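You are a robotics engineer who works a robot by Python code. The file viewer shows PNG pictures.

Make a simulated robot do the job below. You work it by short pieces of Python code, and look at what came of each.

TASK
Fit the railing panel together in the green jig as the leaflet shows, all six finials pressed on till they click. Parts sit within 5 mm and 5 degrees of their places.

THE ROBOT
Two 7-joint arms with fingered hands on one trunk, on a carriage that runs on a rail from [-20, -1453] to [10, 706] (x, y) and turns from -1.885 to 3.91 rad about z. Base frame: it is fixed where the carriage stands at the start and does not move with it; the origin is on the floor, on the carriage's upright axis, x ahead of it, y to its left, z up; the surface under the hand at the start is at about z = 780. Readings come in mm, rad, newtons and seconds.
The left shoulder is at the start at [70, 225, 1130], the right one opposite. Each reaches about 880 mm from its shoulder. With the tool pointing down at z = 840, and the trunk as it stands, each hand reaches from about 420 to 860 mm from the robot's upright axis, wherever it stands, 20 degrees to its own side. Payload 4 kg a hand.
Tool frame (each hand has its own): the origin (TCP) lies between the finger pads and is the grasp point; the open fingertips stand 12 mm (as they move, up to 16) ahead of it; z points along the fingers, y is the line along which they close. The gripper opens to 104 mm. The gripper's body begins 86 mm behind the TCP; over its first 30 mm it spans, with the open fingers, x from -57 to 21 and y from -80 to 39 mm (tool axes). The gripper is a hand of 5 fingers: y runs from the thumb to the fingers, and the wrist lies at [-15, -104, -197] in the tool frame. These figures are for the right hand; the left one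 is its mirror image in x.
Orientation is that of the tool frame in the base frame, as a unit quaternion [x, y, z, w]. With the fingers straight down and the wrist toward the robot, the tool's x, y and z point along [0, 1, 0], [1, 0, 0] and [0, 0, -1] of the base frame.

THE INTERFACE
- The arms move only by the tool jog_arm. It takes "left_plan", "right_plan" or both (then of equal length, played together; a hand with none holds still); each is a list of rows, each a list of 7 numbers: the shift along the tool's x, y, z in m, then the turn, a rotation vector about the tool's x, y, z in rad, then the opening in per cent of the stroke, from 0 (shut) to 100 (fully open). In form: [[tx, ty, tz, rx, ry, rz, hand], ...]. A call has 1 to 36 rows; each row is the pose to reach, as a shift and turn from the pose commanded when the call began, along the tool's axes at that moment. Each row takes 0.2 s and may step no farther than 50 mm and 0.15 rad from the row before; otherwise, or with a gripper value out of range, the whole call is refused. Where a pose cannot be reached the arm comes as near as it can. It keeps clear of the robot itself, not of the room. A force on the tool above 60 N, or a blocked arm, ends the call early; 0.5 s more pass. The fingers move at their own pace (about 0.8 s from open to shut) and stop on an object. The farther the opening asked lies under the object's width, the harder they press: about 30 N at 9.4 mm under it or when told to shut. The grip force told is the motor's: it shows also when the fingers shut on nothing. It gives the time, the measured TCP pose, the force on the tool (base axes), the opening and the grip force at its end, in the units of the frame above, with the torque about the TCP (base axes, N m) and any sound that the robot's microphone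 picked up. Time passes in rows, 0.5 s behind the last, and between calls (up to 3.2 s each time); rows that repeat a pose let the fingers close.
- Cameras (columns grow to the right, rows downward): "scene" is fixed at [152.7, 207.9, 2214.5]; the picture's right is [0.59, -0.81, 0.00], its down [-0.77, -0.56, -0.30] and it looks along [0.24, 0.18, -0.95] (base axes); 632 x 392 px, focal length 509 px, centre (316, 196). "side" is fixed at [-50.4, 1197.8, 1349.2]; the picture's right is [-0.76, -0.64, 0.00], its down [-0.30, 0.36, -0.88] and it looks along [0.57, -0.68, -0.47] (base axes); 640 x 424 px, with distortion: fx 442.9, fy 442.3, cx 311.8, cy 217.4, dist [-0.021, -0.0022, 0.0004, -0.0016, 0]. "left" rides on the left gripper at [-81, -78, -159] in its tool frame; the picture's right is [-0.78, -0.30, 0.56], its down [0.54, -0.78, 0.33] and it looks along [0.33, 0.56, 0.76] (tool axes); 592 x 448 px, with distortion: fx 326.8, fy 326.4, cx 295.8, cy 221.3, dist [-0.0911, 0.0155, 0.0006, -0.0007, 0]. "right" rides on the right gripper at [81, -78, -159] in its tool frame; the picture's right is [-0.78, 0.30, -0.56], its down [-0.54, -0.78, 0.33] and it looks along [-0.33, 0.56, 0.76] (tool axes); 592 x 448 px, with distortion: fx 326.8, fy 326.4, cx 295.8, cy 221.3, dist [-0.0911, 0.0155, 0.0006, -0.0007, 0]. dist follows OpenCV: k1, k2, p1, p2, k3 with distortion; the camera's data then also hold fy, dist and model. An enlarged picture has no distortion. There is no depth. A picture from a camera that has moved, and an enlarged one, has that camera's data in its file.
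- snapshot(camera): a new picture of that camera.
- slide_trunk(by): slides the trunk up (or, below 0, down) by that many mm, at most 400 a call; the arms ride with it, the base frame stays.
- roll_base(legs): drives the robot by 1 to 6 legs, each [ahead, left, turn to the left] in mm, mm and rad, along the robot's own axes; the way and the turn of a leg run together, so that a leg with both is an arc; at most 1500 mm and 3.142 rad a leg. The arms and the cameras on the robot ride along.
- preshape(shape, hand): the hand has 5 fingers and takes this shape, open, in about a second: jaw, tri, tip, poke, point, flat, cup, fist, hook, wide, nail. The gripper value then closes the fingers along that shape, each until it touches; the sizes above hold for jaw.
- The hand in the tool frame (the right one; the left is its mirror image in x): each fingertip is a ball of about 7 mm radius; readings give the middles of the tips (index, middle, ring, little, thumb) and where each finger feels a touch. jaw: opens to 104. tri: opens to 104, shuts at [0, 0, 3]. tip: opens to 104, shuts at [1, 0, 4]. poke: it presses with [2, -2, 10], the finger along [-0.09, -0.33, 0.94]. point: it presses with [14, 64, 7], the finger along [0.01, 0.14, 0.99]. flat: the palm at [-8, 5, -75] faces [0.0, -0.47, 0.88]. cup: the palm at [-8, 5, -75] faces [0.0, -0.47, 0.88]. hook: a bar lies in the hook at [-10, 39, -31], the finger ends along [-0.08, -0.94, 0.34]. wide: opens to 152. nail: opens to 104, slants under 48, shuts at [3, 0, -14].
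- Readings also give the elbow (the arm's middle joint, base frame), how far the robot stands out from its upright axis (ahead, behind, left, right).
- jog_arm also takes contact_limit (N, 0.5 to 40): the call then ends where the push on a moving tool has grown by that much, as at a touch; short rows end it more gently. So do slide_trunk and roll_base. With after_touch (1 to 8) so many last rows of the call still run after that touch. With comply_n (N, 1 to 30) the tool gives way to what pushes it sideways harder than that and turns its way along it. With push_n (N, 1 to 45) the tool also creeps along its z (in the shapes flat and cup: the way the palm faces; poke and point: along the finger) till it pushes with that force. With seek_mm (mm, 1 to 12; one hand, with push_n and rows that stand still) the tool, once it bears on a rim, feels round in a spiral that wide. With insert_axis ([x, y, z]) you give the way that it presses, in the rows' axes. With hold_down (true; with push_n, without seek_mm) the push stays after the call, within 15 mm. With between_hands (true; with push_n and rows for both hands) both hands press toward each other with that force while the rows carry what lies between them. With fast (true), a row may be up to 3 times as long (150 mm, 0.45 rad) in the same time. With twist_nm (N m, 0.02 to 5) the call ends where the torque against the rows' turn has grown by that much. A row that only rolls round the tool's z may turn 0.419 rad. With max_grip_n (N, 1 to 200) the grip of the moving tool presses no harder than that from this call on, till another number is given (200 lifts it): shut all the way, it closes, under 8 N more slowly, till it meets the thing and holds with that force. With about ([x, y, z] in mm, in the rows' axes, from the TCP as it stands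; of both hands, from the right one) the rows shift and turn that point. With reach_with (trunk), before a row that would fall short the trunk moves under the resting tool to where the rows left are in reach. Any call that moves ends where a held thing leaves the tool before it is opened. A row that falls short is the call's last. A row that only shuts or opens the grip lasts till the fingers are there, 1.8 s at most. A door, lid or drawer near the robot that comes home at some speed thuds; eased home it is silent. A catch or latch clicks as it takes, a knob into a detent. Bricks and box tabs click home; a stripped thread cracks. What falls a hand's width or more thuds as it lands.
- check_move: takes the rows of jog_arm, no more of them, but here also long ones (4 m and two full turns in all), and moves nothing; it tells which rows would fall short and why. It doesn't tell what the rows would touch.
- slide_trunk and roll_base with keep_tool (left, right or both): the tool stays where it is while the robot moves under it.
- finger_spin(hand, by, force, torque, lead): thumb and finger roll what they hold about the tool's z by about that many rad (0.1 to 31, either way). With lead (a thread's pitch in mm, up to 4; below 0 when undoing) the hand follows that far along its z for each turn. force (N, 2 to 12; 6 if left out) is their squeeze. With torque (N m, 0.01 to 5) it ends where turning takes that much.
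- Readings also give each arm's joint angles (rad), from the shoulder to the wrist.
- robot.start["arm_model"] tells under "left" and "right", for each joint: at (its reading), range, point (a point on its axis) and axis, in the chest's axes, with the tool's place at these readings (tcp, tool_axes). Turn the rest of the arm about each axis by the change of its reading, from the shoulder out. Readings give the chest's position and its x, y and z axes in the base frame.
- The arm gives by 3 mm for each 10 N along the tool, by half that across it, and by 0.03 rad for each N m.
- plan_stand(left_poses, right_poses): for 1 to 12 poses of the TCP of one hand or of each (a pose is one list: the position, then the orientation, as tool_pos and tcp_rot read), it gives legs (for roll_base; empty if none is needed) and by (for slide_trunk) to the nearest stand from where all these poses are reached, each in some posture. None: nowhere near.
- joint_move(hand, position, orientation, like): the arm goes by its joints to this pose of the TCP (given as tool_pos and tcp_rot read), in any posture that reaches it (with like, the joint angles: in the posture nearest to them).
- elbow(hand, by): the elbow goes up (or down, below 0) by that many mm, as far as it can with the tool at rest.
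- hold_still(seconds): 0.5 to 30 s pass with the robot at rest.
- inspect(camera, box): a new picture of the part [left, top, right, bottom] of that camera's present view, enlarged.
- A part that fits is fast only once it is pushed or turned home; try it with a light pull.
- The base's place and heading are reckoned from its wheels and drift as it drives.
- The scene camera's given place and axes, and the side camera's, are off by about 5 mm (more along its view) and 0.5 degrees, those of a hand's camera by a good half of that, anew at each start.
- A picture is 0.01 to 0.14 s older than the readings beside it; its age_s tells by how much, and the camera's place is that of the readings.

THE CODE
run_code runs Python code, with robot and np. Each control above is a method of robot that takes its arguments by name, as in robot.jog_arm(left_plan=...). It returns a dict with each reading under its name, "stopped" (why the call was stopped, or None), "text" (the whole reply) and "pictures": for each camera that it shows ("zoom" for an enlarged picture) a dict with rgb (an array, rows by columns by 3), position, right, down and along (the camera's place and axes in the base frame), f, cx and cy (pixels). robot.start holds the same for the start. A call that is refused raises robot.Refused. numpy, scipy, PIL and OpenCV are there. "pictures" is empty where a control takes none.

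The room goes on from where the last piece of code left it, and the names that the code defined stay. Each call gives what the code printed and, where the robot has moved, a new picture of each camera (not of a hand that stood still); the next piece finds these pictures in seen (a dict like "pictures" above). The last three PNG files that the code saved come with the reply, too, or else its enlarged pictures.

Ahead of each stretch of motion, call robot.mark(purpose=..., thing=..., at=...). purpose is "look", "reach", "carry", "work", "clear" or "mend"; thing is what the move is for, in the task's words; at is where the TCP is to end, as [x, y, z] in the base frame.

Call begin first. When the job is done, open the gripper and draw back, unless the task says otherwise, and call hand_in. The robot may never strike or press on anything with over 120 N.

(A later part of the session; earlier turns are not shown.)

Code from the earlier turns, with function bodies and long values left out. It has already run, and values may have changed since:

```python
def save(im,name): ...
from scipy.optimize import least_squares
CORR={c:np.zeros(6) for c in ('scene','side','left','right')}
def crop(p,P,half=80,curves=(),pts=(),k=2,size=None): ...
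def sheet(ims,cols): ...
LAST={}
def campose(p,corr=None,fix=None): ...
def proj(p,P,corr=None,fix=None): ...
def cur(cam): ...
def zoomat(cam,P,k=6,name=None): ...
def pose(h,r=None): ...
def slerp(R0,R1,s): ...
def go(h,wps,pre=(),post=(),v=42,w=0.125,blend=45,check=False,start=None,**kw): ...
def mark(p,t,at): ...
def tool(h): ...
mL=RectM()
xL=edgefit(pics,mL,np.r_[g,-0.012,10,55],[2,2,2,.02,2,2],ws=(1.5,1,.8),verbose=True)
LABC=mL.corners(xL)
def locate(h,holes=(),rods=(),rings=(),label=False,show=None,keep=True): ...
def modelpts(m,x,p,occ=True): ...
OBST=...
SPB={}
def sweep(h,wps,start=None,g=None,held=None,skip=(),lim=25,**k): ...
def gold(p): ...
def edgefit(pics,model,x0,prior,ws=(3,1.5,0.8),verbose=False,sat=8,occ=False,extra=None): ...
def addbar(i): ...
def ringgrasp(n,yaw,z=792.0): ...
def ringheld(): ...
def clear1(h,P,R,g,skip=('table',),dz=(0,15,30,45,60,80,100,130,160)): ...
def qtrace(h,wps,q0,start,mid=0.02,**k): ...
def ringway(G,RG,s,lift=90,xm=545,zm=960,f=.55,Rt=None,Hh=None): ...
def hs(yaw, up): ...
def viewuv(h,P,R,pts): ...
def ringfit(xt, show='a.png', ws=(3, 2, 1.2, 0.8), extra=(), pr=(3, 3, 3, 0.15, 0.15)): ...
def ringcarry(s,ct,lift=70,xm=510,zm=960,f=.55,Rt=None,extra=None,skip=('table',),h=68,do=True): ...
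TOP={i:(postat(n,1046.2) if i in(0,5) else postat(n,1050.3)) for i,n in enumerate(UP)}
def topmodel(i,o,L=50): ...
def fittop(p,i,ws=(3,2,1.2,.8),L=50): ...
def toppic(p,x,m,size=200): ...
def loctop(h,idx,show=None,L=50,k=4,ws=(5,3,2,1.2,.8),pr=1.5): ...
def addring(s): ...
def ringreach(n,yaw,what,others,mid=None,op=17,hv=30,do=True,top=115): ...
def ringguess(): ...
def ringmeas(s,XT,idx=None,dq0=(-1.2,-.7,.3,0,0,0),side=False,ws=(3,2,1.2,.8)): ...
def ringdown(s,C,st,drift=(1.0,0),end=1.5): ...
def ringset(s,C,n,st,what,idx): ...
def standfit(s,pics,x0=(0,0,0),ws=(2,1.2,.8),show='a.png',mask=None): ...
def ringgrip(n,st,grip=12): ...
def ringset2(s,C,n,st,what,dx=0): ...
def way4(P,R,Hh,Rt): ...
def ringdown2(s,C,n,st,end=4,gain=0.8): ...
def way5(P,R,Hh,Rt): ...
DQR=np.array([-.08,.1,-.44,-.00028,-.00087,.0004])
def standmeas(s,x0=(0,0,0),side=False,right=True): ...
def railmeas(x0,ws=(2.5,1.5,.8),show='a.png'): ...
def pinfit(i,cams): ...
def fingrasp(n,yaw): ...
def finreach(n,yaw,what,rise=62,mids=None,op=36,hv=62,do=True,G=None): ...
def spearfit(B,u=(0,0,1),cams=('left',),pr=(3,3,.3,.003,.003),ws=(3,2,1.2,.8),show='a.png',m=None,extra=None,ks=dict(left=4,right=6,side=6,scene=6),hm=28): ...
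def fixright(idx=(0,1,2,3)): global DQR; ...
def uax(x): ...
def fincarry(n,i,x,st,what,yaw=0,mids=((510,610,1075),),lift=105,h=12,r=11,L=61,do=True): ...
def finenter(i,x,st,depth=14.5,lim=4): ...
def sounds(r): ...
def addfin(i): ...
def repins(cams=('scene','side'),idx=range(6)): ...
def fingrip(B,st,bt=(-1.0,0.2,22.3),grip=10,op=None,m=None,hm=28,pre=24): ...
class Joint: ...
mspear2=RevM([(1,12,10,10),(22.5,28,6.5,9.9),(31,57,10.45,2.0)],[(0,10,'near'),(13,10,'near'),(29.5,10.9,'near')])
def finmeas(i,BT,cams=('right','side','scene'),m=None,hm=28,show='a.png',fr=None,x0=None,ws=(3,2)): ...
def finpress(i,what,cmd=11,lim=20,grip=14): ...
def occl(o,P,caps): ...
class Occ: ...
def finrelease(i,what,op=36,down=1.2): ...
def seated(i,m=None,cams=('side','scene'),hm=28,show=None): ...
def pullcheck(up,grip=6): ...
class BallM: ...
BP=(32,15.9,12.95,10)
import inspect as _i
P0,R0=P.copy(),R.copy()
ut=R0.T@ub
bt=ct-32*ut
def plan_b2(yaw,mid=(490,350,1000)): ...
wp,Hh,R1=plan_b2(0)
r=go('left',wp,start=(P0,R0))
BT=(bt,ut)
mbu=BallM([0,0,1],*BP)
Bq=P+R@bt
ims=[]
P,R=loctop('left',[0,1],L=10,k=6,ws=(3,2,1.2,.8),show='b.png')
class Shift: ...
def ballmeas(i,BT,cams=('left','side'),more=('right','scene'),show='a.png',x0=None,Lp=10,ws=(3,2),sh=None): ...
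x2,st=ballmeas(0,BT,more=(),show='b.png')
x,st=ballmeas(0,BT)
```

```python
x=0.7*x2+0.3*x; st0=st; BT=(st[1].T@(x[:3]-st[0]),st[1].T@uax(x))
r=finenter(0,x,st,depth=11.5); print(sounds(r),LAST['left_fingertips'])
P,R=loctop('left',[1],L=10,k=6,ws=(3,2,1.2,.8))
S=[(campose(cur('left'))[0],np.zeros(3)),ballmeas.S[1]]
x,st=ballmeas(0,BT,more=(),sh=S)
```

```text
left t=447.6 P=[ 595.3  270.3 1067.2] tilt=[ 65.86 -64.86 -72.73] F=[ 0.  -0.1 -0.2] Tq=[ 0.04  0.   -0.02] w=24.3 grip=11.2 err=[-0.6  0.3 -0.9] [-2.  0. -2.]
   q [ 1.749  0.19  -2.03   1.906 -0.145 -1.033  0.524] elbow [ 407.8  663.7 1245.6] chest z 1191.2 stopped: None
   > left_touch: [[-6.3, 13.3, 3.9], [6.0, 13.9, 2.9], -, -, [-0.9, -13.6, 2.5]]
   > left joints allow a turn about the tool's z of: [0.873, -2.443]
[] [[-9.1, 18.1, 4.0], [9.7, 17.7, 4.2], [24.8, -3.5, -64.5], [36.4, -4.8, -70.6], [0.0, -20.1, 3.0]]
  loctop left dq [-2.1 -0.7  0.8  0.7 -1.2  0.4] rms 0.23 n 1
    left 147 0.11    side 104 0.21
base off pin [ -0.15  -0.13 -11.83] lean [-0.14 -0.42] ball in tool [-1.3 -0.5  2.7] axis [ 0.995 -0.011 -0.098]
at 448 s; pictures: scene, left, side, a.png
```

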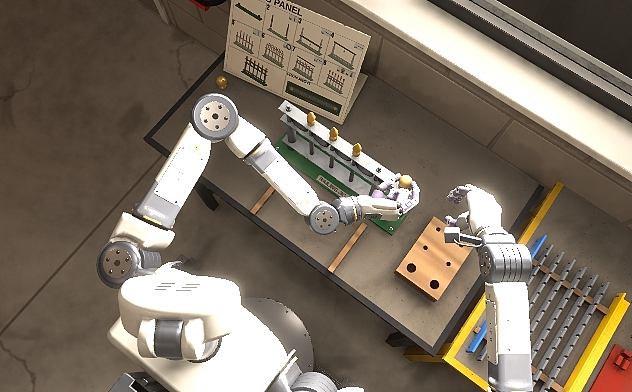

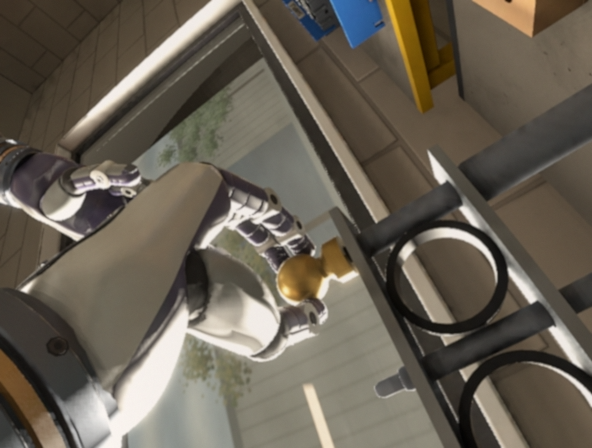

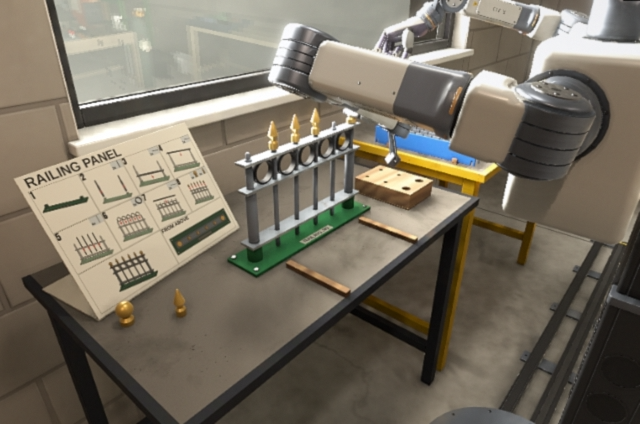

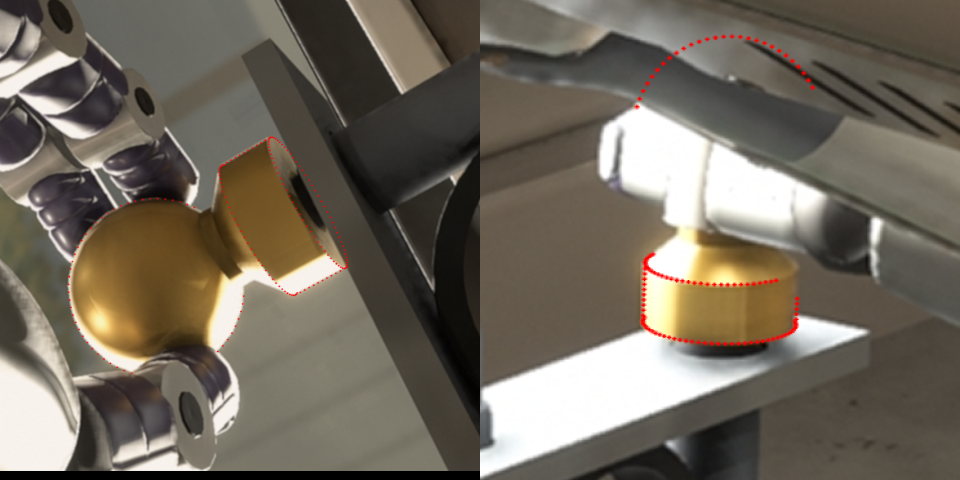

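```python
z0=pose('left')[0][2]
r=finpress(0,'ball finial',cmd=11,lim=23,grip=22); print(LAST['left_fingertips'],z0-pose('left')[0][2])
print(r['text'][:1500])
P,R=loctop('left',[1],L=10,k=6,ws=(3,2,1.2,.8))
S=[(campose(cur('left'))[0],np.zeros(3)),ballmeas.S[1]]
x,st=ballmeas(0,BT,more=(),sh=S,x0=np.r_[TOP[0]-[0,0,13.3],0,0])
```

```text
left t=449.4 P=[ 595.8  269.1 1063.2] tilt=[ 66.03 -65.42 -72.13] F=[-0.7  1.2 10.9] Tq=[-0.07 -0.07  0.02] w=20.7 grip=22.3 err=[ 0.2 -0.8  6.4] [-8. -9.  2.]
   q [ 1.728  0.188 -2.032  1.897 -0.175 -1.044  0.527] elbow [ 409.7  662.6 1236.1] chest z 1191.9 stopped: None
   > left_touch: [[-6.8, 13.0, 3.2], [8.6, 14.1, 4.4], -, -, [1.2, -15.9, 3.1]]
   > left joints allow a turn about the tool's z of: [1.047, -2.443]
   > heard: snap
SOUND [('heard', 'snap'), 'heard: snap']
[[-8.5, 17.1, 3.8], [11.1, 17.0, 3.5], [24.8, -3.5, -64.5], [36.4, -4.8, -70.6], [1.2, -18.1, 3.8]] 4.0
time_s: 449.4
left_tool_pos: [595.7, 269.9, 1063.2]
left_tcp_rot: [0.737, -0.005, 0.676, -0.003]
left_contact_force: [-0.7, 1.2, 10.9]
left_wrist_torque: [-0.07, -0.07, 0.02]
left_grip_width: 20.7
left_grasp_force: 22.3
left_shape: tri
left_fingertips: [[-8.5, 17.1, 3.8], [11.1, 17.0, 3.5], [24.8, -3.5, -64.5], [36.4, -4.8, -70.6], [1.2, -18.1, 3.8]]
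left_touch: [[-6.8, 13.0, 3.2], [8.6, 14.1, 4.4], -, -, [1.2, -15.9, 3.1]]
left_joint angles: [1.728, 0.188, -2.032, 1.897, -0.175, -1.044, 0.527]
left_elbow: [409.7, 662.6, 1236.1]
right_tool_pos: [568.9, 151.4, 1158.1]
right_tcp_rot: [0.567, 0.802, 0.158, -0.106]
right_contact_force: [0.4, 0.0, -0.1]
right_wrist_torque: [-0.03, 0.01, -0.02]
right_grip_width: 29.7
right_grasp_force: 0.1
right_shape: tri
right_fingertips: [[7.9, 22.0, 4.4], [-8.9, 22.4, 4.5], [-25.2, -7.1, -55.3], [-35.9, -8.2, -62.0], [-0.2, -23.0, 3.5]]
right_joint angles: [1.936, 1.176, -1.635, 1.803, -1.316, 0.958, -2.724]
right_elbow: [214.8, -138.9, 1244.7]
left joints allow a turn about the tool's z of: [1.047, -2.443]
trunk travel left (down, up): [-686.0, 254.0]
robot x, y, heading: [5.4, 390.7, -0.003]
stands out: [625.0, 228.0, 536.0, 2067.0]
chest position: [4.2, 392.6, 1191.9]
chest axes: [[1.0, -0.0001, 0.0013], [0.0001, 1.0, -0.0005], [-0.0013, 0.0005, 1.0]]
heard: snap
  loctop left dq [-3.  -0.5  0.7  0.6 -1.3  0.5] rms 0.25 n 1
    left 126 0.08    side 83 0.29
base off pin [  0.05  -0.6  -13.17] lean [-1.06  0.46] ball in tool [ 1.3 -0.4  3.7] axis [ 0.995 -0.022 -0.102]
at 449 s; pictures: scene, left, side, a.png
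```

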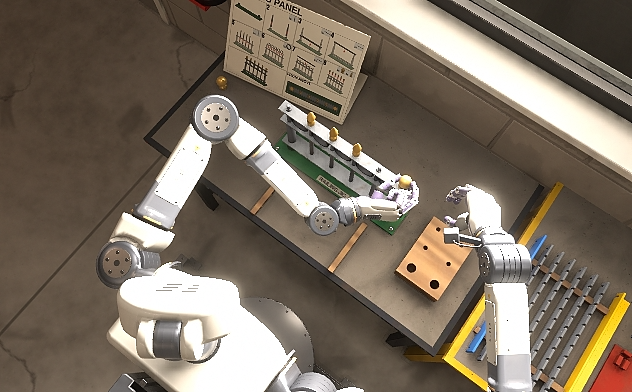

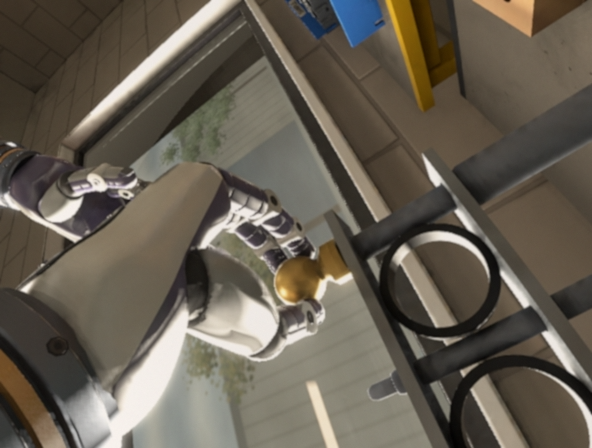

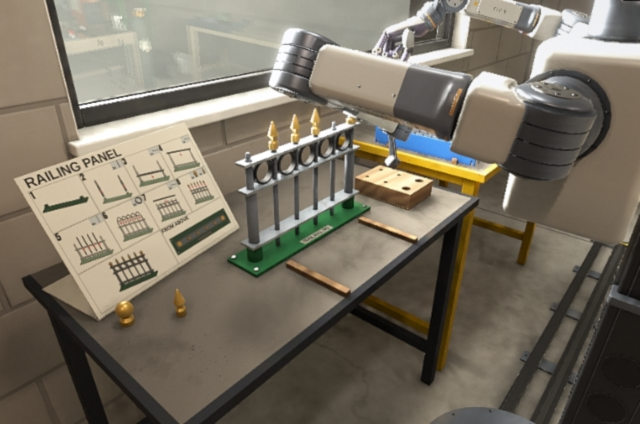

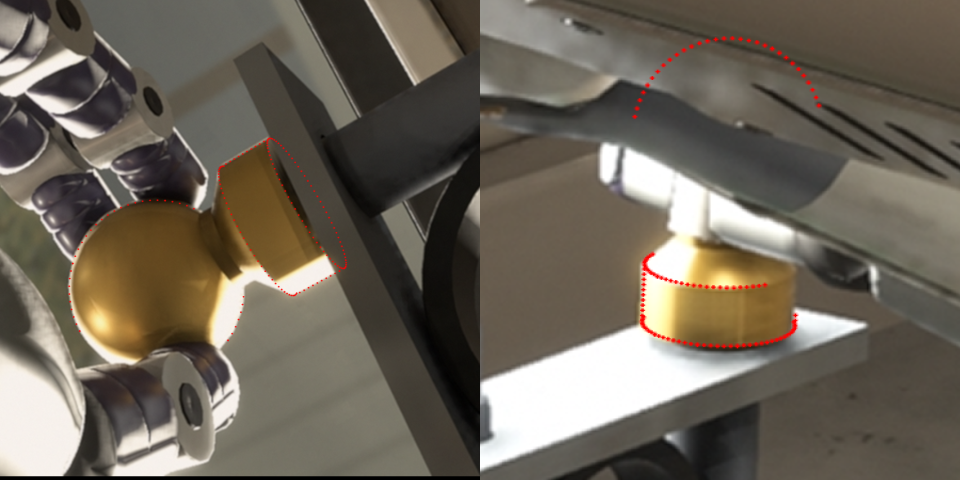

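```python
r=pullcheck(11.5,grip=12); print(LAST['left_fingertips'])
P,R=loctop('left',[1],L=10,k=6,ws=(3,2,1.2,.8))
S=[(campose(cur('left'))[0],np.zeros(3)),ballmeas.S[1]]
x,st=ballmeas(0,BT,more=(),sh=S,x0=np.r_[TOP[0]-[0,0,13.0],0,0])
```

```text
left t=451.3 P=[ 595.9  270.3 1065.5] tilt=[ 65.84 -64.84 -73.01] F=[-0.7  0.9 -5.8] Tq=[0.04 0.01 0.03] w=22.0 grip=12.0 err=[ 1.8  0.3 -9.9] [ 7. 14. -3.]
   q [ 1.742  0.194 -2.025  1.908 -0.143 -1.033  0.513] elbow [ 407.5  663.7 1243.7] chest z 1192.6 stopped: None
   > left_mean force: [-0.36, 0.31, -4.29]
   > left_touch: [[-7.8, 13.2, 4.1], [5.7, 12.6, 4.3], -, -, [-0.9, -15.3, 3.4]]
   > left joints allow a turn about the tool's z of: [0.873, -2.443]
mean force [-0.36, 0.31, -4.29] [] rose 2.2999999999999545
[[-10.0, 18.7, 4.3], [9.5, 16.7, 3.2], [24.8, -3.5, -64.5], [36.4, -4.8, -70.6], [-1.6, -19.8, 2.4]]
  loctop left dq [-1.1 -1.1  0.8  1.  -0.9  0.2] rms 0.21 n 1
    left 140 0.08    side 80 0.36
base off pin [  0.19  -0.44 -13.07] lean [-1.    0.35] ball in tool [-1.6 -0.4  3.8] axis [ 0.993 -0.026 -0.113]
at 451 s; pictures: scene, side, a.png
```

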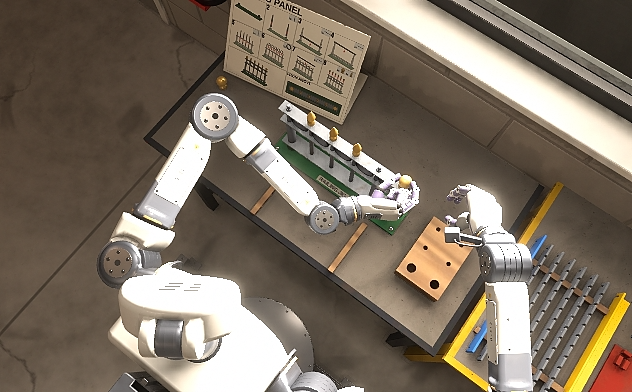

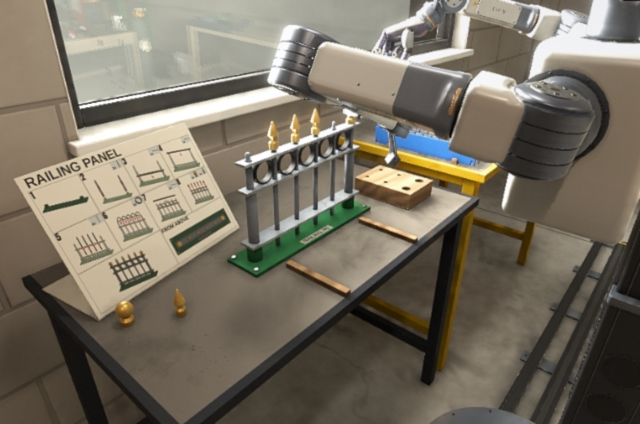

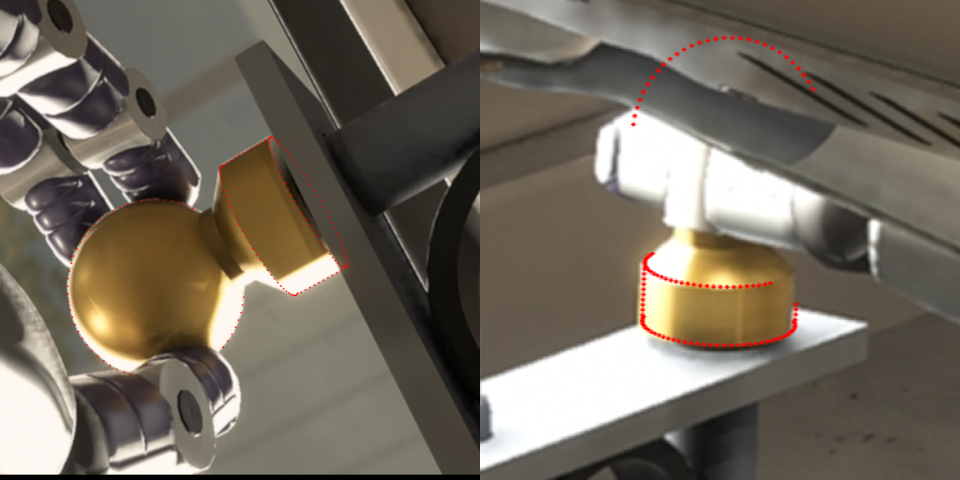

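```python
addfin(0); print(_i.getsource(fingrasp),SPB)
P0,R0=tool('left'); P0=P0+[0,0,2.5]
G,RG=fingrasp('s1',0); print(G)
def plan_s1():
    return [(P0+[-55,0,6],R0,46,16),(np.array([495,400,1115.]),slerp(R0,RG,.45),40,40),(np.array([505,660,1075.]),slerp(R0,RG,.95),36,44),(G+[0,0,122],RG,36,36),(G+[0,0,62],RG,36,14)]
wp=plan_s1(); sweep('left',wp,start=(P0,R0),lim=45,blend=45); t=qtrace('left',wp,LAST['left_joint angles'],(P0,R0),blend=45,mid=.005); print('min margin',t[:,7].min().round(2),'max step',np.abs(np.diff(t[:,:7],axis=0)).max().round(2),t[-1].round(2))
c=go('left',wp,start=(P0,R0),check=True)
```

```text
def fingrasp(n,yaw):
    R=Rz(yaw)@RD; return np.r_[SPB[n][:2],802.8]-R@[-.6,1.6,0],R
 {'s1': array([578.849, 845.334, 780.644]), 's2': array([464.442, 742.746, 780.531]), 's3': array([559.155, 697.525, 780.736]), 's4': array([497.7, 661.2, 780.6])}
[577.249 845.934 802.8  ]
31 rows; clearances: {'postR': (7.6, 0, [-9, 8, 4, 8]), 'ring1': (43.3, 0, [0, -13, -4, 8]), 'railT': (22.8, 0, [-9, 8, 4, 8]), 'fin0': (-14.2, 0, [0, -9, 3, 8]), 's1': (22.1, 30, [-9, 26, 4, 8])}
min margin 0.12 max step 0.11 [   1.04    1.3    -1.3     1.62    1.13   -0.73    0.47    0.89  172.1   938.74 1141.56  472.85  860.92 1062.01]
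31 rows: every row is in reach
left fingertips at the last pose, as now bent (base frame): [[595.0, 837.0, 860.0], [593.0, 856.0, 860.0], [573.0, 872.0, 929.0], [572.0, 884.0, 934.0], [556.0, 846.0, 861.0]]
at 451 s; pictures: scene, side
```

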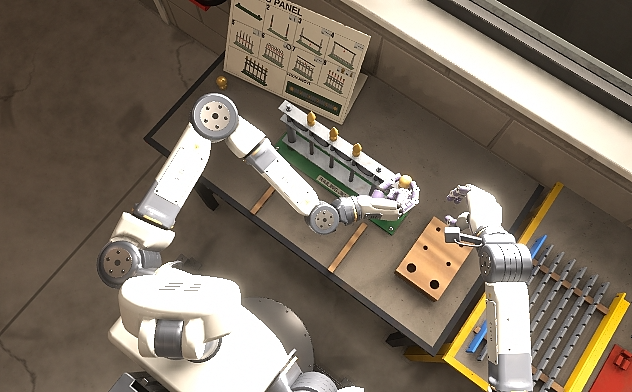

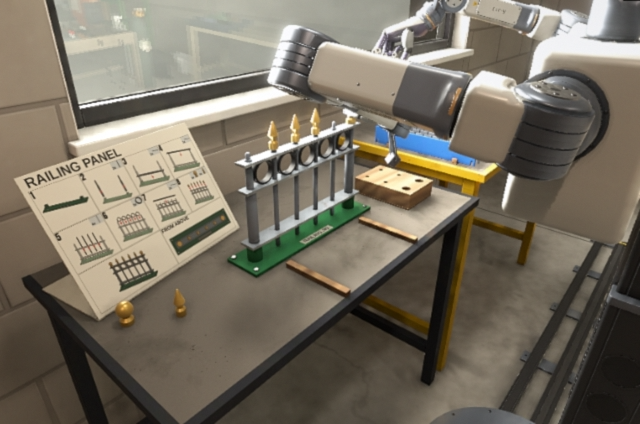

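```python
P,R=tool('left'); mark('clear','ball finial',P+[-55,0,8])
r=go('left',[(P-[0,0,2],R,46,2)],post=[46],start=(P,R)); print(LAST['left_fingertips'],LAST.get('left_touch'))
P0,R0=tool('left'); wp=plan_s1(); sweep('left',wp,start=(P0,R0),lim=45,blend=45); t=qtrace('left',wp,LAST['left_joint angles'],(P0,R0),blend=45,mid=.005); print(t[::3,:8].round(2))
```

```text
left t=453.5 P=[ 596.3  270.3 1065.5] tilt=[ 65.84 -64.84 -73.01] F=[ 0.1  0.  -0.8] Tq=[-0.03 -0.03 -0.01] w=47.3 grip=0.0 err=[1.8 0.2 0.5] [ 1.  1. -3.]
   q [ 1.738  0.195 -2.023  1.908 -0.148 -1.035  0.515] elbow [ 409.2  666.8 1240.7] chest z 1192.6 stopped: None
   > left joints allow a turn about the tool's z of: [1.047, -2.443]
[[-9.1, 31.0, 3.9], [9.6, 31.4, 3.7], [24.5, -7.4, -55.7], [36.2, -7.7, -61.8], [0.1, -32.0, 3.1]] [[-7.8, 13.2, 4.1], [5.7, 12.6, 4.3], None, None, [-0.9, -15.3, 3.4]]
31 rows; clearances: {'postR': (18.8, 0, [-9, 31, 4, 8]), 'pick1': (27.3, 0, [0, -42, -17, 10]), 'ring1': (34.8, 0, [0, -31, 3, 8]), 'railT': (18.8, 0, [-9, 31, 4, 8]), 'fin0': (7.5, 0, [0, -31, 3, 8]), 's1': (22.1, 30, [-9, 26, 4, 8])}
[[ 1.71  0.21 -2.    1.92 -0.15 -1.04  0.49  0.56]
 [ 1.66  0.23 -1.92  2.07 -0.12 -1.19  0.39  0.45]
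 [ 1.58  0.3  -1.73  2.22  0.07 -1.46  0.47  0.3 ]
 [ 1.55  0.37 -1.52  2.31  0.29 -1.68  0.61  0.2 ]
 [ 1.52  0.57 -1.36  2.38  0.53 -1.75  0.8   0.13]
 [ 1.48  0.88 -1.23  2.38  0.79 -1.63  0.91  0.14]
 [ 1.43  1.18 -1.15  2.25  1.07 -1.46  0.91  0.26]
 [ 1.28  1.34 -1.2   2.06  1.09 -1.17  0.73  0.45]
 [ 1.17  1.36 -1.25  1.79  1.16 -0.93  0.52  0.72]
 [ 1.08  1.32 -1.29  1.64  1.17 -0.78  0.45  0.87]
 [ 1.03  1.3  -1.3   1.62  1.14 -0.73  0.47  0.9 ]]
at 454 s; pictures: scene, left, side
```

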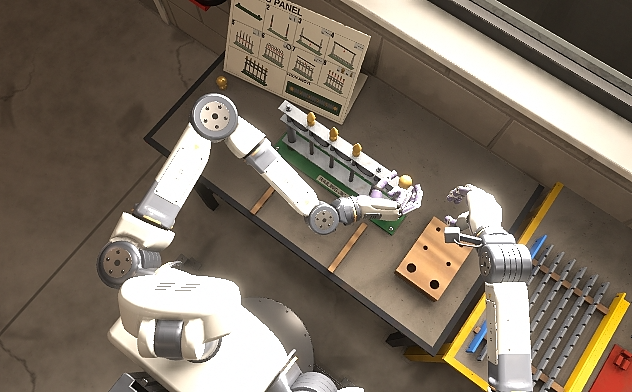

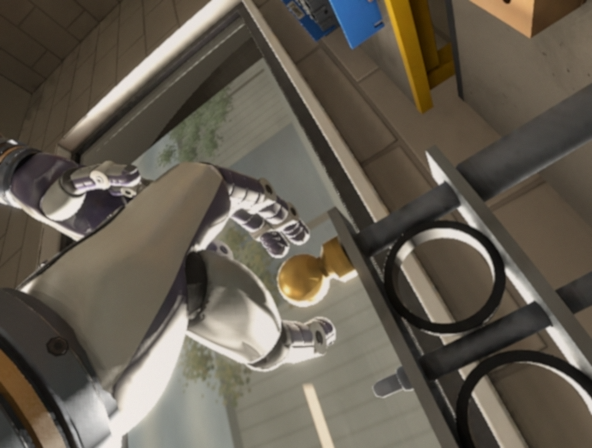

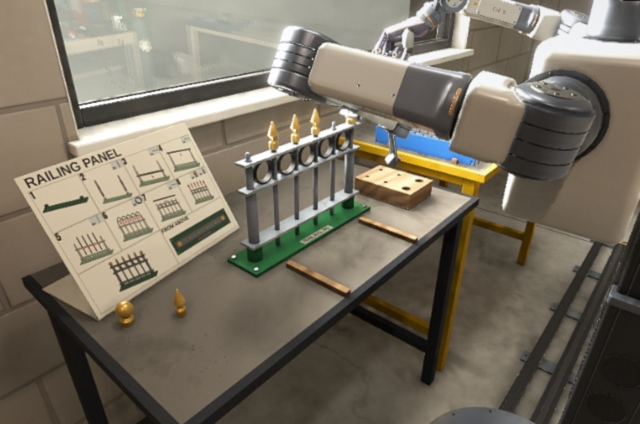

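```python
def plan_s1(a=.6,xm=520):
    return [(P0+[-50,0,8],R0,46,16),(np.array([xm,370,1120.]),slerp(R0,RG,a),40,40),(np.array([xm,660,1085.]),RG,36,44),(G+[0,0,122],RG,36,36),(G+[0,0,62],RG,36,14)]
best=None
for a,xm in((.6,520),(.75,520),(.6,530)):
    wp=plan_s1(a,xm); sweep('left',wp,start=(P0,R0),lim=50,blend=45); t=qtrace('left',wp,LAST['left_joint angles'],(P0,R0),blend=45,mid=.005); print(a,xm,'min margin',t[:,7].min().round(2),'max step',np.abs(np.diff(t[:,:7],axis=0)).max().round(2))
wp=plan_s1(.6,520); c=go('left',wp,start=(P0,R0),check=True)
```

```text
32 rows; clearances: {'postR': (18.9, 0, [-9, 31, 4, 8]), 'pick1': (27.3, 0, [0, -42, -17, 10]), 'ring1': (34.9, 0, [0, -31, 3, 8]), 'railT': (18.8, 0, [-9, 31, 4, 8]), 'fin0': (7.5, 0, [0, -31, 3, 8]), 'fin2': (47.7, 14, [9, 27, 4, 8]), 'fin3': (43.0, 15, [9, 27, 4, 8]), 'fin4': (39.5, 17, [-9, 36, -13, 8]), 's1': (22.1, 31, [-9, 26, 4, 8])}
0.6 520 min margin 0.19 max step 0.14
34 rows; clearances: {'postR': (18.9, 0, [-9, 31, 4, 8]), 'pick1': (27.3, 0, [0, -42, -17, 10]), 'ring1': (34.9, 0, [0, -31, 3, 8]), 'railT': (18.8, 0, [-9, 31, 4, 8]), 'fin0': (7.5, 0, [0, -31, 3, 8]), 'fin2': (45.2, 16, [9, 27, 4, 8]), 'fin3': (42.1, 17, [9, 27, 4, 8]), 'fin4': (37.8, 19, [-9, 36, -13, 8]), 's1': (22.1, 33, [-9, 26, 4, 8])}
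0.75 520 min margin 0.13 max step 0.14
32 rows; clearances: {'postR': (18.9, 0, [-9, 31, 4, 8]), 'pick1': (27.2, 0, [0, -42, -17, 10]), 'ring1': (34.9, 0, [0, -31, 3, 8]), 'railT': (18.8, 0, [-9, 31, 4, 8]), 'fin0': (7.5, 0, [0, -31, 3, 8]), 'fin2': (39.1, 14, [9, 27, 4, 8]), 'fin3': (33.7, 15, [9, 27, 4, 8]), 'fin4': (30.3, 17, [-9, 36, -13, 8]), 'postL': (47.5, 19, [-9, 26, 4, 8]), 's1': (22.1, 31, [-9, 26, 4, 8])}
0.6 530 min margin 0.22 max step 0.14
32 rows: every row is in reach
left fingertips at the last pose, as now bent (base frame): [[606.0, 838.0, 863.0], [606.0, 856.0, 863.0], [568.0, 871.0, 924.0], [567.0, 882.0, 930.0], [543.0, 846.0, 864.0]]
at 454 s; pictures: scene, side
```

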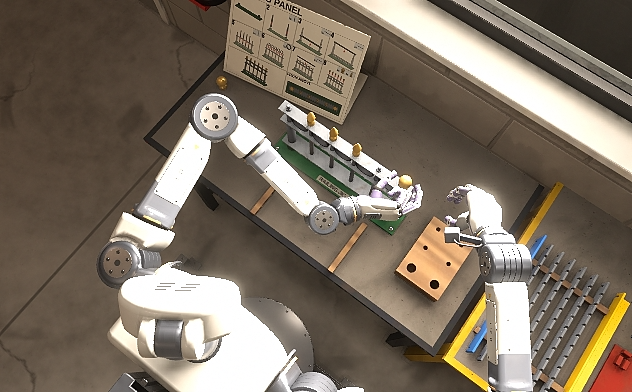

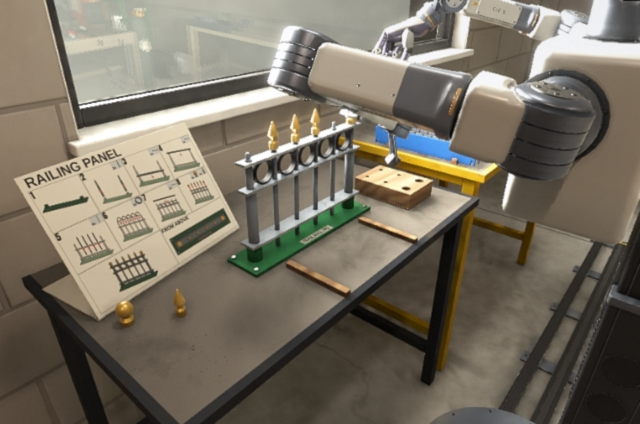

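```python
mark('reach','spear finial',G); r=go('left',wp,start=(P0,R0)); st=tool('left')
x=spearfit(SPB['s1'],show='b.png'); print(x,st[1].T@(x[:3]-st[0]))
repins(); ims=seated(0,BallM([0,0,1],*BP),hm=24)
save(sheet(ims,2),'a.png')
```

```text
left t=460.3 P=[574.9 846.1 867.5] tilt=[0.24 0.08 0.19] F=[ 0.  -0.3  0.3] Tq=[-0.01  0.02  0.  ] w=37.0 grip=0.0 err=[-2.3  0.1  2.7] [4. 1. 3.]
   q [ 0.965  1.302 -1.213  1.634  1.11  -0.757  0.476] elbow [ 167.4  939.9 1135.2] chest z 1192.9 stopped: None
   > left joints allow a turn about the tool's z of: [2.094, -3.316]
    left 138 0.09
[579.487 846.001 780.775   0.      0.002] [-0.585  4.749 86.749]
1 [-0.09  0.14 -0.05] 5 [-0.02  0.05  0.01] 
    side 154 0.1    scene 155 0.1
finial 0 base off pin top [ -0.2    0.   -13.55] lean [ 0.12 -0.01]
at 460 s; pictures: scene, left, side, b.png, a.png
```

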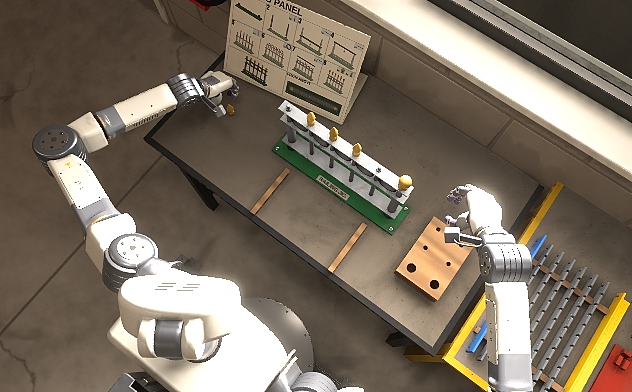

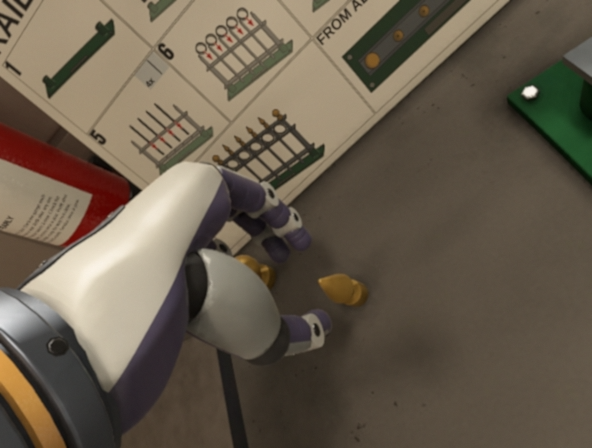

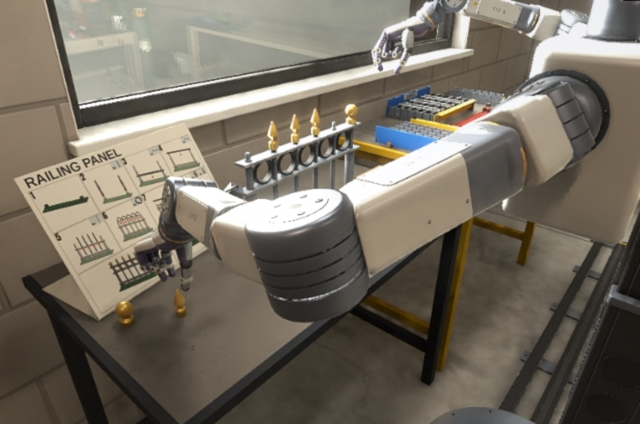

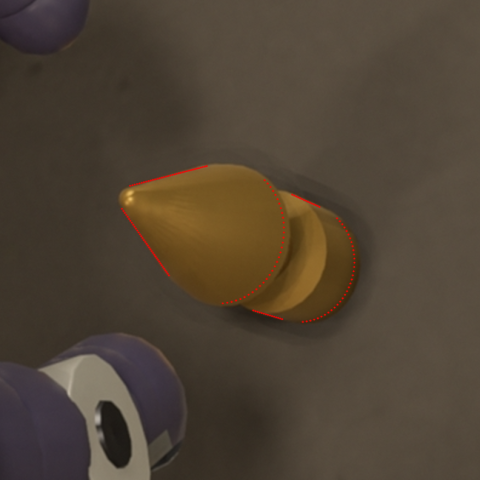

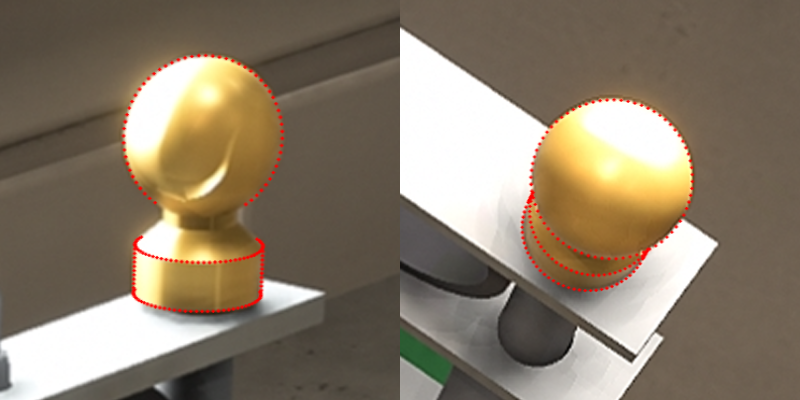

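```python
out=fingrip(x[:3],st)
if out: x,st=out
```

```text
left t=463.5 P=[581.3 846.5 803.5] tilt=[0.16 0.   0.19] F=[-0.7  0.5 -0.7] Tq=[-0.01 -0.02 -0.02] w=37.0 grip=0.0 err=[ 2.  -0.4  0.4] [-1.  1. -3.]
   q [ 0.873  1.218 -1.239  1.518  1.037 -0.635  0.499] elbow [ 184.7  931.  1109.7] chest z 1192.9 stopped: None
   > left joints allow a turn about the tool's z of: [0.175, -2.793]
    left 142 0.16
base in tool [-1.58  -2.217 22.741]
left t=465.4 P=[578.1 846.9 804.4] tilt=[ 0.41 -0.08  0.35] F=[-0.1 -0.6  2.4] Tq=[ 0.03  0.01 -0.01] w=6.5 grip=7.8 err=[0.1 0.7 0.6] [ 2. -3. -1.]
   q [ 0.867  1.225 -1.237  1.531  1.03  -0.634  0.51 ] elbow [ 180.4  930.4 1112.2] chest z 1192.9 stopped: None
   > left_mean force: [0.08, -0.1, 1.18]
   > left_touch: [[-6.3, 6.5, 3.8], [5.1, 7.5, 10.0], -, -, [-0.8, -9.4, 2.2]]
   > left joints allow a turn about the tool's z of: [0.175, -2.967]
[[-8.9, 9.3, 3.8], [9.6, 11.4, 4.0], [25.6, -7.2, -58.5], [36.6, -7.4, -64.0], [0.1, -12.7, 3.3]]
    left 122 0.13
base in tool [-1.659 -2.604 22.011] lean [4.557 1.232]
at 465 s; pictures: scene, left, side, a.png
```

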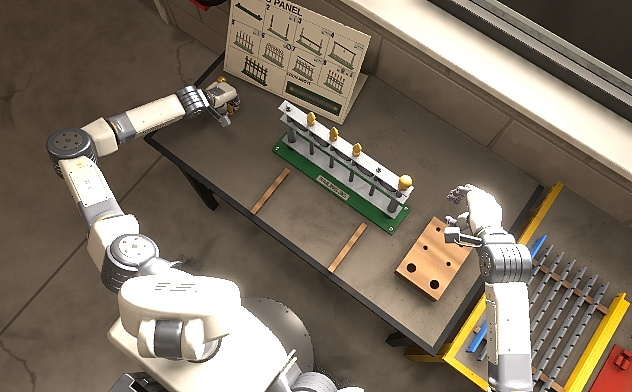

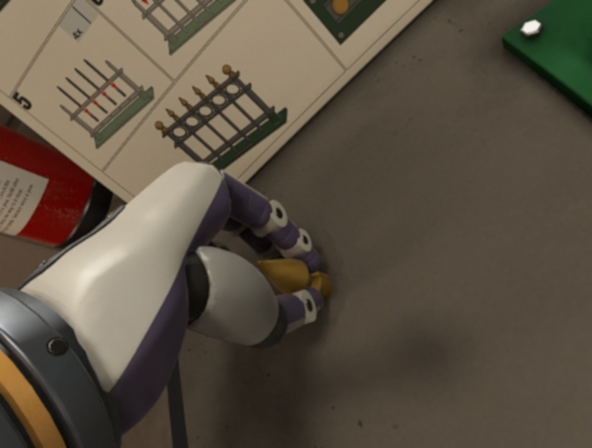

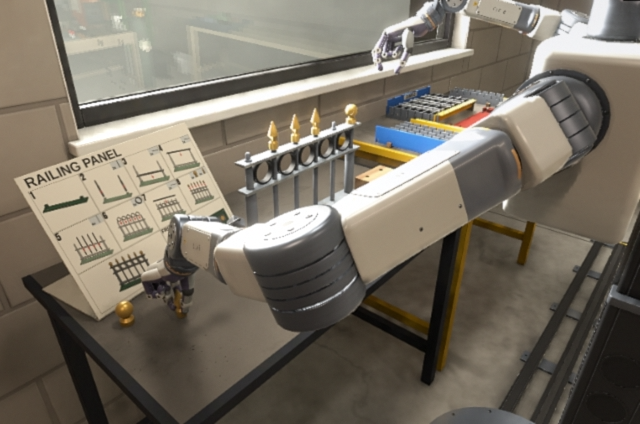

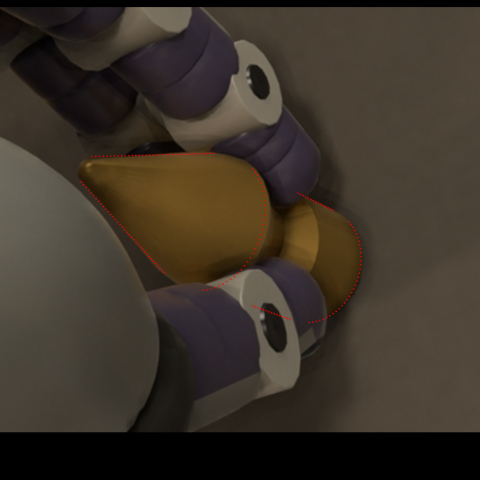

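```python
BT=fincarry('s1',1,x,st,'spear finial',yaw=-3,mids=((515,660,1075),(525,400,1115)),lift=105,do=False)
```

```text
25 rows; clearances: {'fin2': (34.7, 19, [9, 17, -2, 8]), 'pick1': (9.0, 24, [-1, -2, 14, 11]), 'railT': (29.5, 24, [-1, -2, 14, 11])}
min margin 0.25 [   1.69    0.22   -1.48    1.61    0.99   -1.53    1.32    0.48  408.55  669.64 1235.95  480.83  359.42 1273.05]
25 rows: every row is in reach
left fingertips at the last pose, as now bent (base frame): [[606.0, 334.0, 1080.0], [609.0, 352.0, 1081.0], [588.0, 368.0, 1142.0], [587.0, 379.0, 1148.0], [585.0, 345.0, 1080.0]]
at 465 s; pictures: scene, side
```

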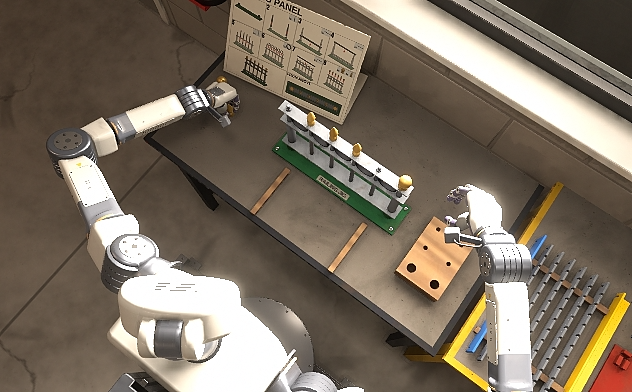

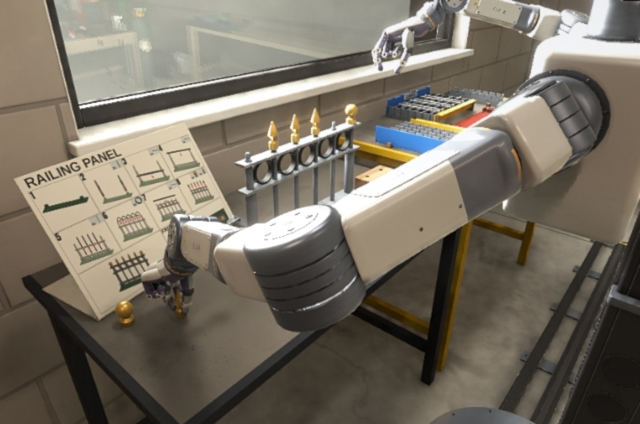

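```python
fixright.key=None; fixright([1,5])
z=zoomat('right',TOP[0]+[0,0,14],k=5); mm=BallM([0,0,1],*BP); XB0=edgefit([gold(z)],mm,np.r_[TOP[0]-[0,0,13.55],0,0],[2,2,.1,.002,.002],ws=(2,1.2,.8),verbose=True); print('ball0 in right cam',XB0[:3]-TOP[0])
BT=fincarry('s1',1,x,st,'spear finial',yaw=-3,mids=((515,660,1075),(525,400,1115)),lift=105)
def fixright_b(i=0):
    global DQR
    p=cur('right'); p['dq'][:]=DQR; z=zoomat('right',TOP[0]+[0,0,14],k=5); mm=BallM([0,0,1],*BP); xb=edgefit([gold(z)],mm,XB0,[2,2,.1,.002,.002],ws=(2,1.2,.8))
    C0=XB0[:3]+[0,0,32]; uv=proj(z,xb[:3]+[0,0,32]); print('  ball0 shift in right cam',(xb[:3]-XB0[:3]).round(2))
    f=least_squares(lambda d:np.r_[(proj(z,C0,CORR['right']+DQR+d)-uv)*np.linalg.norm(C0-z['position'])/z['f']/0.1,d/[.8,.8,.8,.0015,.0015,.0015]],np.zeros(6),x_scale=[1,1,1,.002,.002,.002])
    DQR=DQR+f.x; p['dq'][:]=DQR; fixright.key=(tuple(p['position']),tuple(p['along']))
fixright_b()
x,st,BT=finmeas(1,BT)
```

```text
locate right dq [-0.  -0.1  0.1  0.   0.3  0.1] rms 0.17 n 4
  fixright [-0.7 -0.1 -0.3  0.4  1.4 -0.6] rms 0.22 5
    right 124 0.25
ball0 in right cam [  0.104  -0.167 -13.557]
25 rows; clearances: {'fin2': (34.7, 19, [9, 17, -2, 8]), 'pick1': (9.0, 24, [-1, -2, 14, 11]), 'railT': (29.5, 24, [-1, -2, 14, 11])}
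min margin 0.25 [   1.69    0.22   -1.48    1.61    0.99   -1.53    1.32    0.48  408.55  669.64 1235.95  480.83  359.42 1273.05]
25 rows: every row is in reach
left fingertips at the last pose, as now bent (base frame): [[606.0, 334.0, 1080.0], [609.0, 352.0, 1081.0], [588.0, 368.0, 1142.0], [587.0, 379.0, 1148.0], [585.0, 345.0, 1080.0]]
left t=470.8 P=[ 597.7  343.2 1083.1] tilt=[ 1.3  -4.54 -3.06] F=[0.4 0.3 0.1] Tq=[ 0.01 -0.01  0.  ] w=7.0 grip=10.2 err=[-2.2  0.1 -1.4] [-1.  1. -1.]
   q [ 1.587  0.202 -1.346  1.618  0.885 -1.625  1.253] elbow [ 412.5  667.2 1198.6] chest z 1190.9 stopped: None
   > left_touch: [[-6.2, 7.6, 0.9], [5.2, 8.0, 10.4], -, -, [0.9, -7.9, 2.9]]
   > left joints allow a turn about the tool's z of: [2.618, -1.571]
[[-9.3, 7.3, 4.8], [9.6, 11.4, 4.0], [24.7, -4.7, -66.1], [37.2, -4.6, -69.9], [1.0, -11.5, 2.9]]
  ball0 shift in right cam [ 0.04 -0.08 -0.01]
    left 156 0.1    right 157 0.15    side 9 0.56    scene 20 0.18
base [ 595.51  340.17 1066.2 ] off pin [-3.51 -1.88 15.92] lean [-0.17 -0.7 ] left cam off [ 0.6  0.7 -0.5] in tool [-3.4 -3.9 16.8]
at 471 s; pictures: scene, left, side, a.png
```

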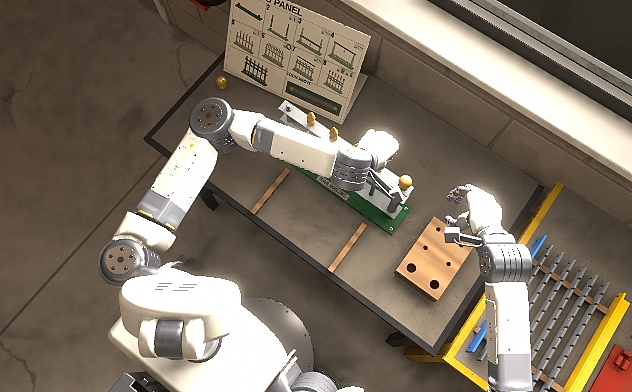

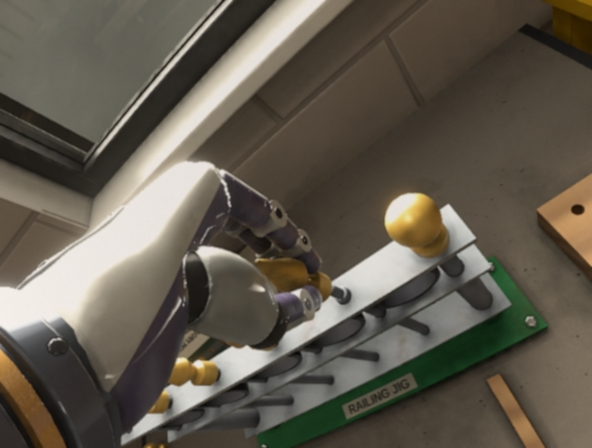

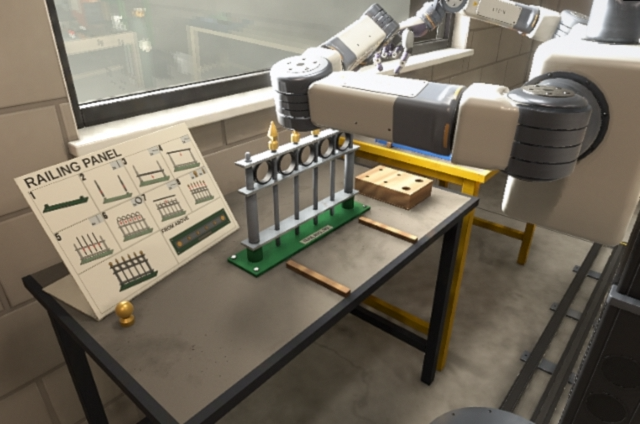

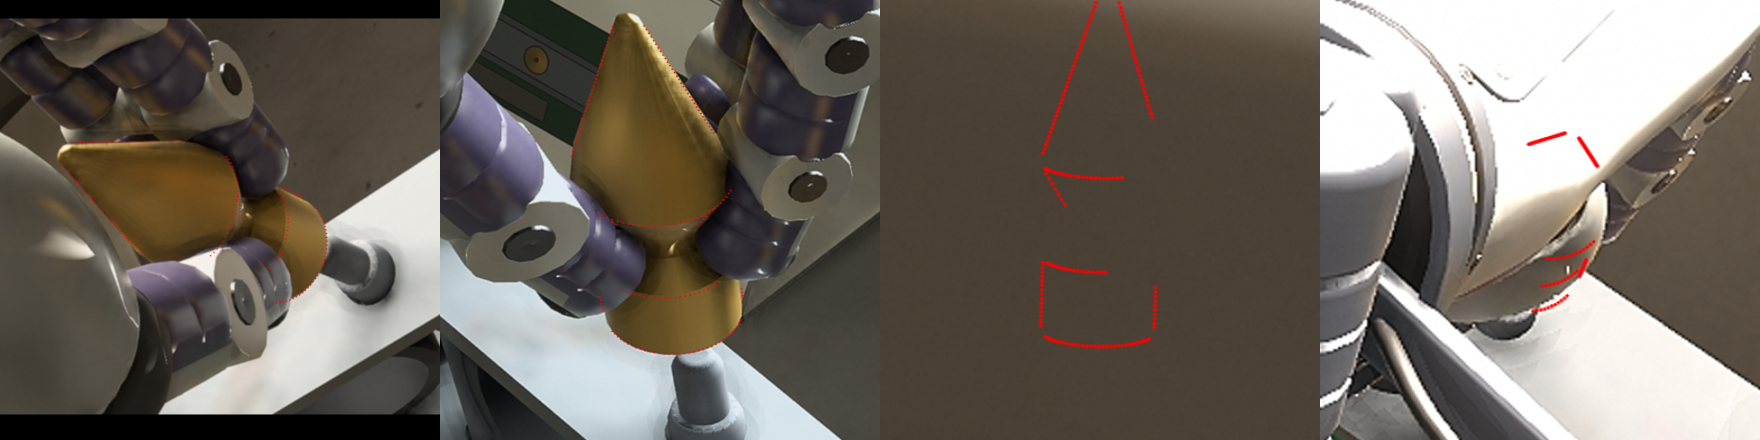

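```python
def locleft(i,show='b.png',pin=True):
    p=cur('left'); locate('left',label=True); obs=[]; ims=[]
    z=zoomat('left',xL[:3],k=2.5)
    if z is not None:
        xl=edgefit([z],mL,xL,[3,3,1,.02,.1,.1],ws=(1.5,.8)); obs+=[(z,a,proj(z,b),.25) for a,b in zip(LABC,mL.corners(xl))]; ims.append(crop(z,xl[:3],200,[modelpts(mL,xl,z)],size=400))
    z=zoomat('left',TOP[0]+[0,0,14],k=4); mm=BallM([0,0,1],*BP); xb=edgefit([gold(z)],mm,XB0,[3,3,.1,.002,.002],ws=(3,2,1.2,.8)); obs.append((z,XB0[:3]+[0,0,32],proj(z,xb[:3]+[0,0,32]),.12)); ims.append(crop(z,xb[:3]+[0,0,20],200,[modelpts(mm,xb,z)],size=400))
    if pin:
        z=zoomat('left',TOP[i]-[0,0,8],k=6); xx,m=fittop(z,i,ws=(2,1.2,.8),L=18); obs.append((z,TOP[i],proj(z,xx[:3]),.15)); ims.append(crop(z,xx[:3]-[0,0,8],130,[modelpts(m,xx,z)],size=400))
    res=lambda d,pr=True:np.concatenate([(proj(z,P,CORR['left']+d)-uv)*np.linalg.norm(P-z['position'])/z['f']/s for z,P,uv,s in obs]+([d/[.9,.9,.9,.002,.002,.002]] if pr else []))
    f=least_squares(res,np.zeros(6),x_scale=[1,1,1,.002,.002,.002],loss='soft_l1',f_scale=2); p['dq'][:]=f.x; cov=np.linalg.inv(f.jac.T@f.jac)
    print('  locleft',np.r_[f.x[:3],f.x[3:]*1000].round(1),res(f.x,False).round(1),'sd',np.sqrt(np.diag(cov))[:3].round(2))
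    if show: save(sheet(ims,len(ims)),show)
    return tool('left')
P,R=locleft(1); print(P,pose('left')[0])
z=zoomat('right',TOP[1]-[0,0,6],k=6); xx,m=fittop(z,1,ws=(2,1.2,.8),L=18); print('pin in right',xx[:3]-TOP[1]); save(crop(z,xx[:3]-[0,0,6],130,[modelpts(m,xx,z)],size=500),'c.png')
def spearmeas2(i,zt=22.2,sz=.5,x0=None,show='a.png',cams=('left','right')):
    P,R=tool('left'); x=np.r_[P+R@np.array([-1.2,-1.5,zt]),0,0] if x0 is None else x0[:5]
    pp=[zoomat(c,x[:3]+[0,0,22],k=4 if c=='left' else 6) for c in cams]; J=Occ(mspear2); ex=lambda x:[((x[:3]-P)@R[:,2]-zt)/sz*3]
    x=edgefit([gold(p) for p in pp],J,x,[3,3,3,.08,.08],ws=(3,2),extra=ex); x=edgefit(pp,J,x,[3,3,3,.08,.08],ws=(1.5,1,.7),sat=4,verbose=True,extra=ex)
    if show: save(sheet([crop(p,x[:3]+[0,0,20],int(40*p['f']/np.linalg.norm(x[:3]-p['position'])),[modelpts(J,x,p,False)],size=600) for p in pp],len(pp)),show)
    print('off pin',(x[:3]-TOP[i]).round(2),'lean',np.degrees(x[3:5]).round(2),'in tool',(R.T@(x[:3]-P)).round(1)); return x,(P,R)
for sz in (30,.5): x,st=spearmeas2(1,sz=sz)
```

```text
  locate left dq [-0.4  1.   0.6 -1.1 -0.8  0.2] rms 0.39 n 4
  locleft [-1.1  0.6 -0.2 -0.8  0.5  0.8] [ 0.9  0.3 -0.5  0.3  0.9 -0.1 -0.6 -0.1  1.3  1.  -6.7 -1.8] sd [0.37 0.23 0.6 ]
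[ 598.376  343.989 1084.114] [ 597.708  343.167 1083.1  ]
pin in right [-0.562 -0.866 -0.92 ]
    left 134 0.17    right 137 0.19
off pin [-2.18  0.02 13.47] lean [0.57 0.89] in tool [-2.5 -3.  20.1]
    left 122 0.2    right 139 0.29
off pin [-1.33  1.69 11.57] lean [0.69 0.52] in tool [-0.8 -2.4 22.1]
at 471 s; pictures: b.png, c.png, a.png
```

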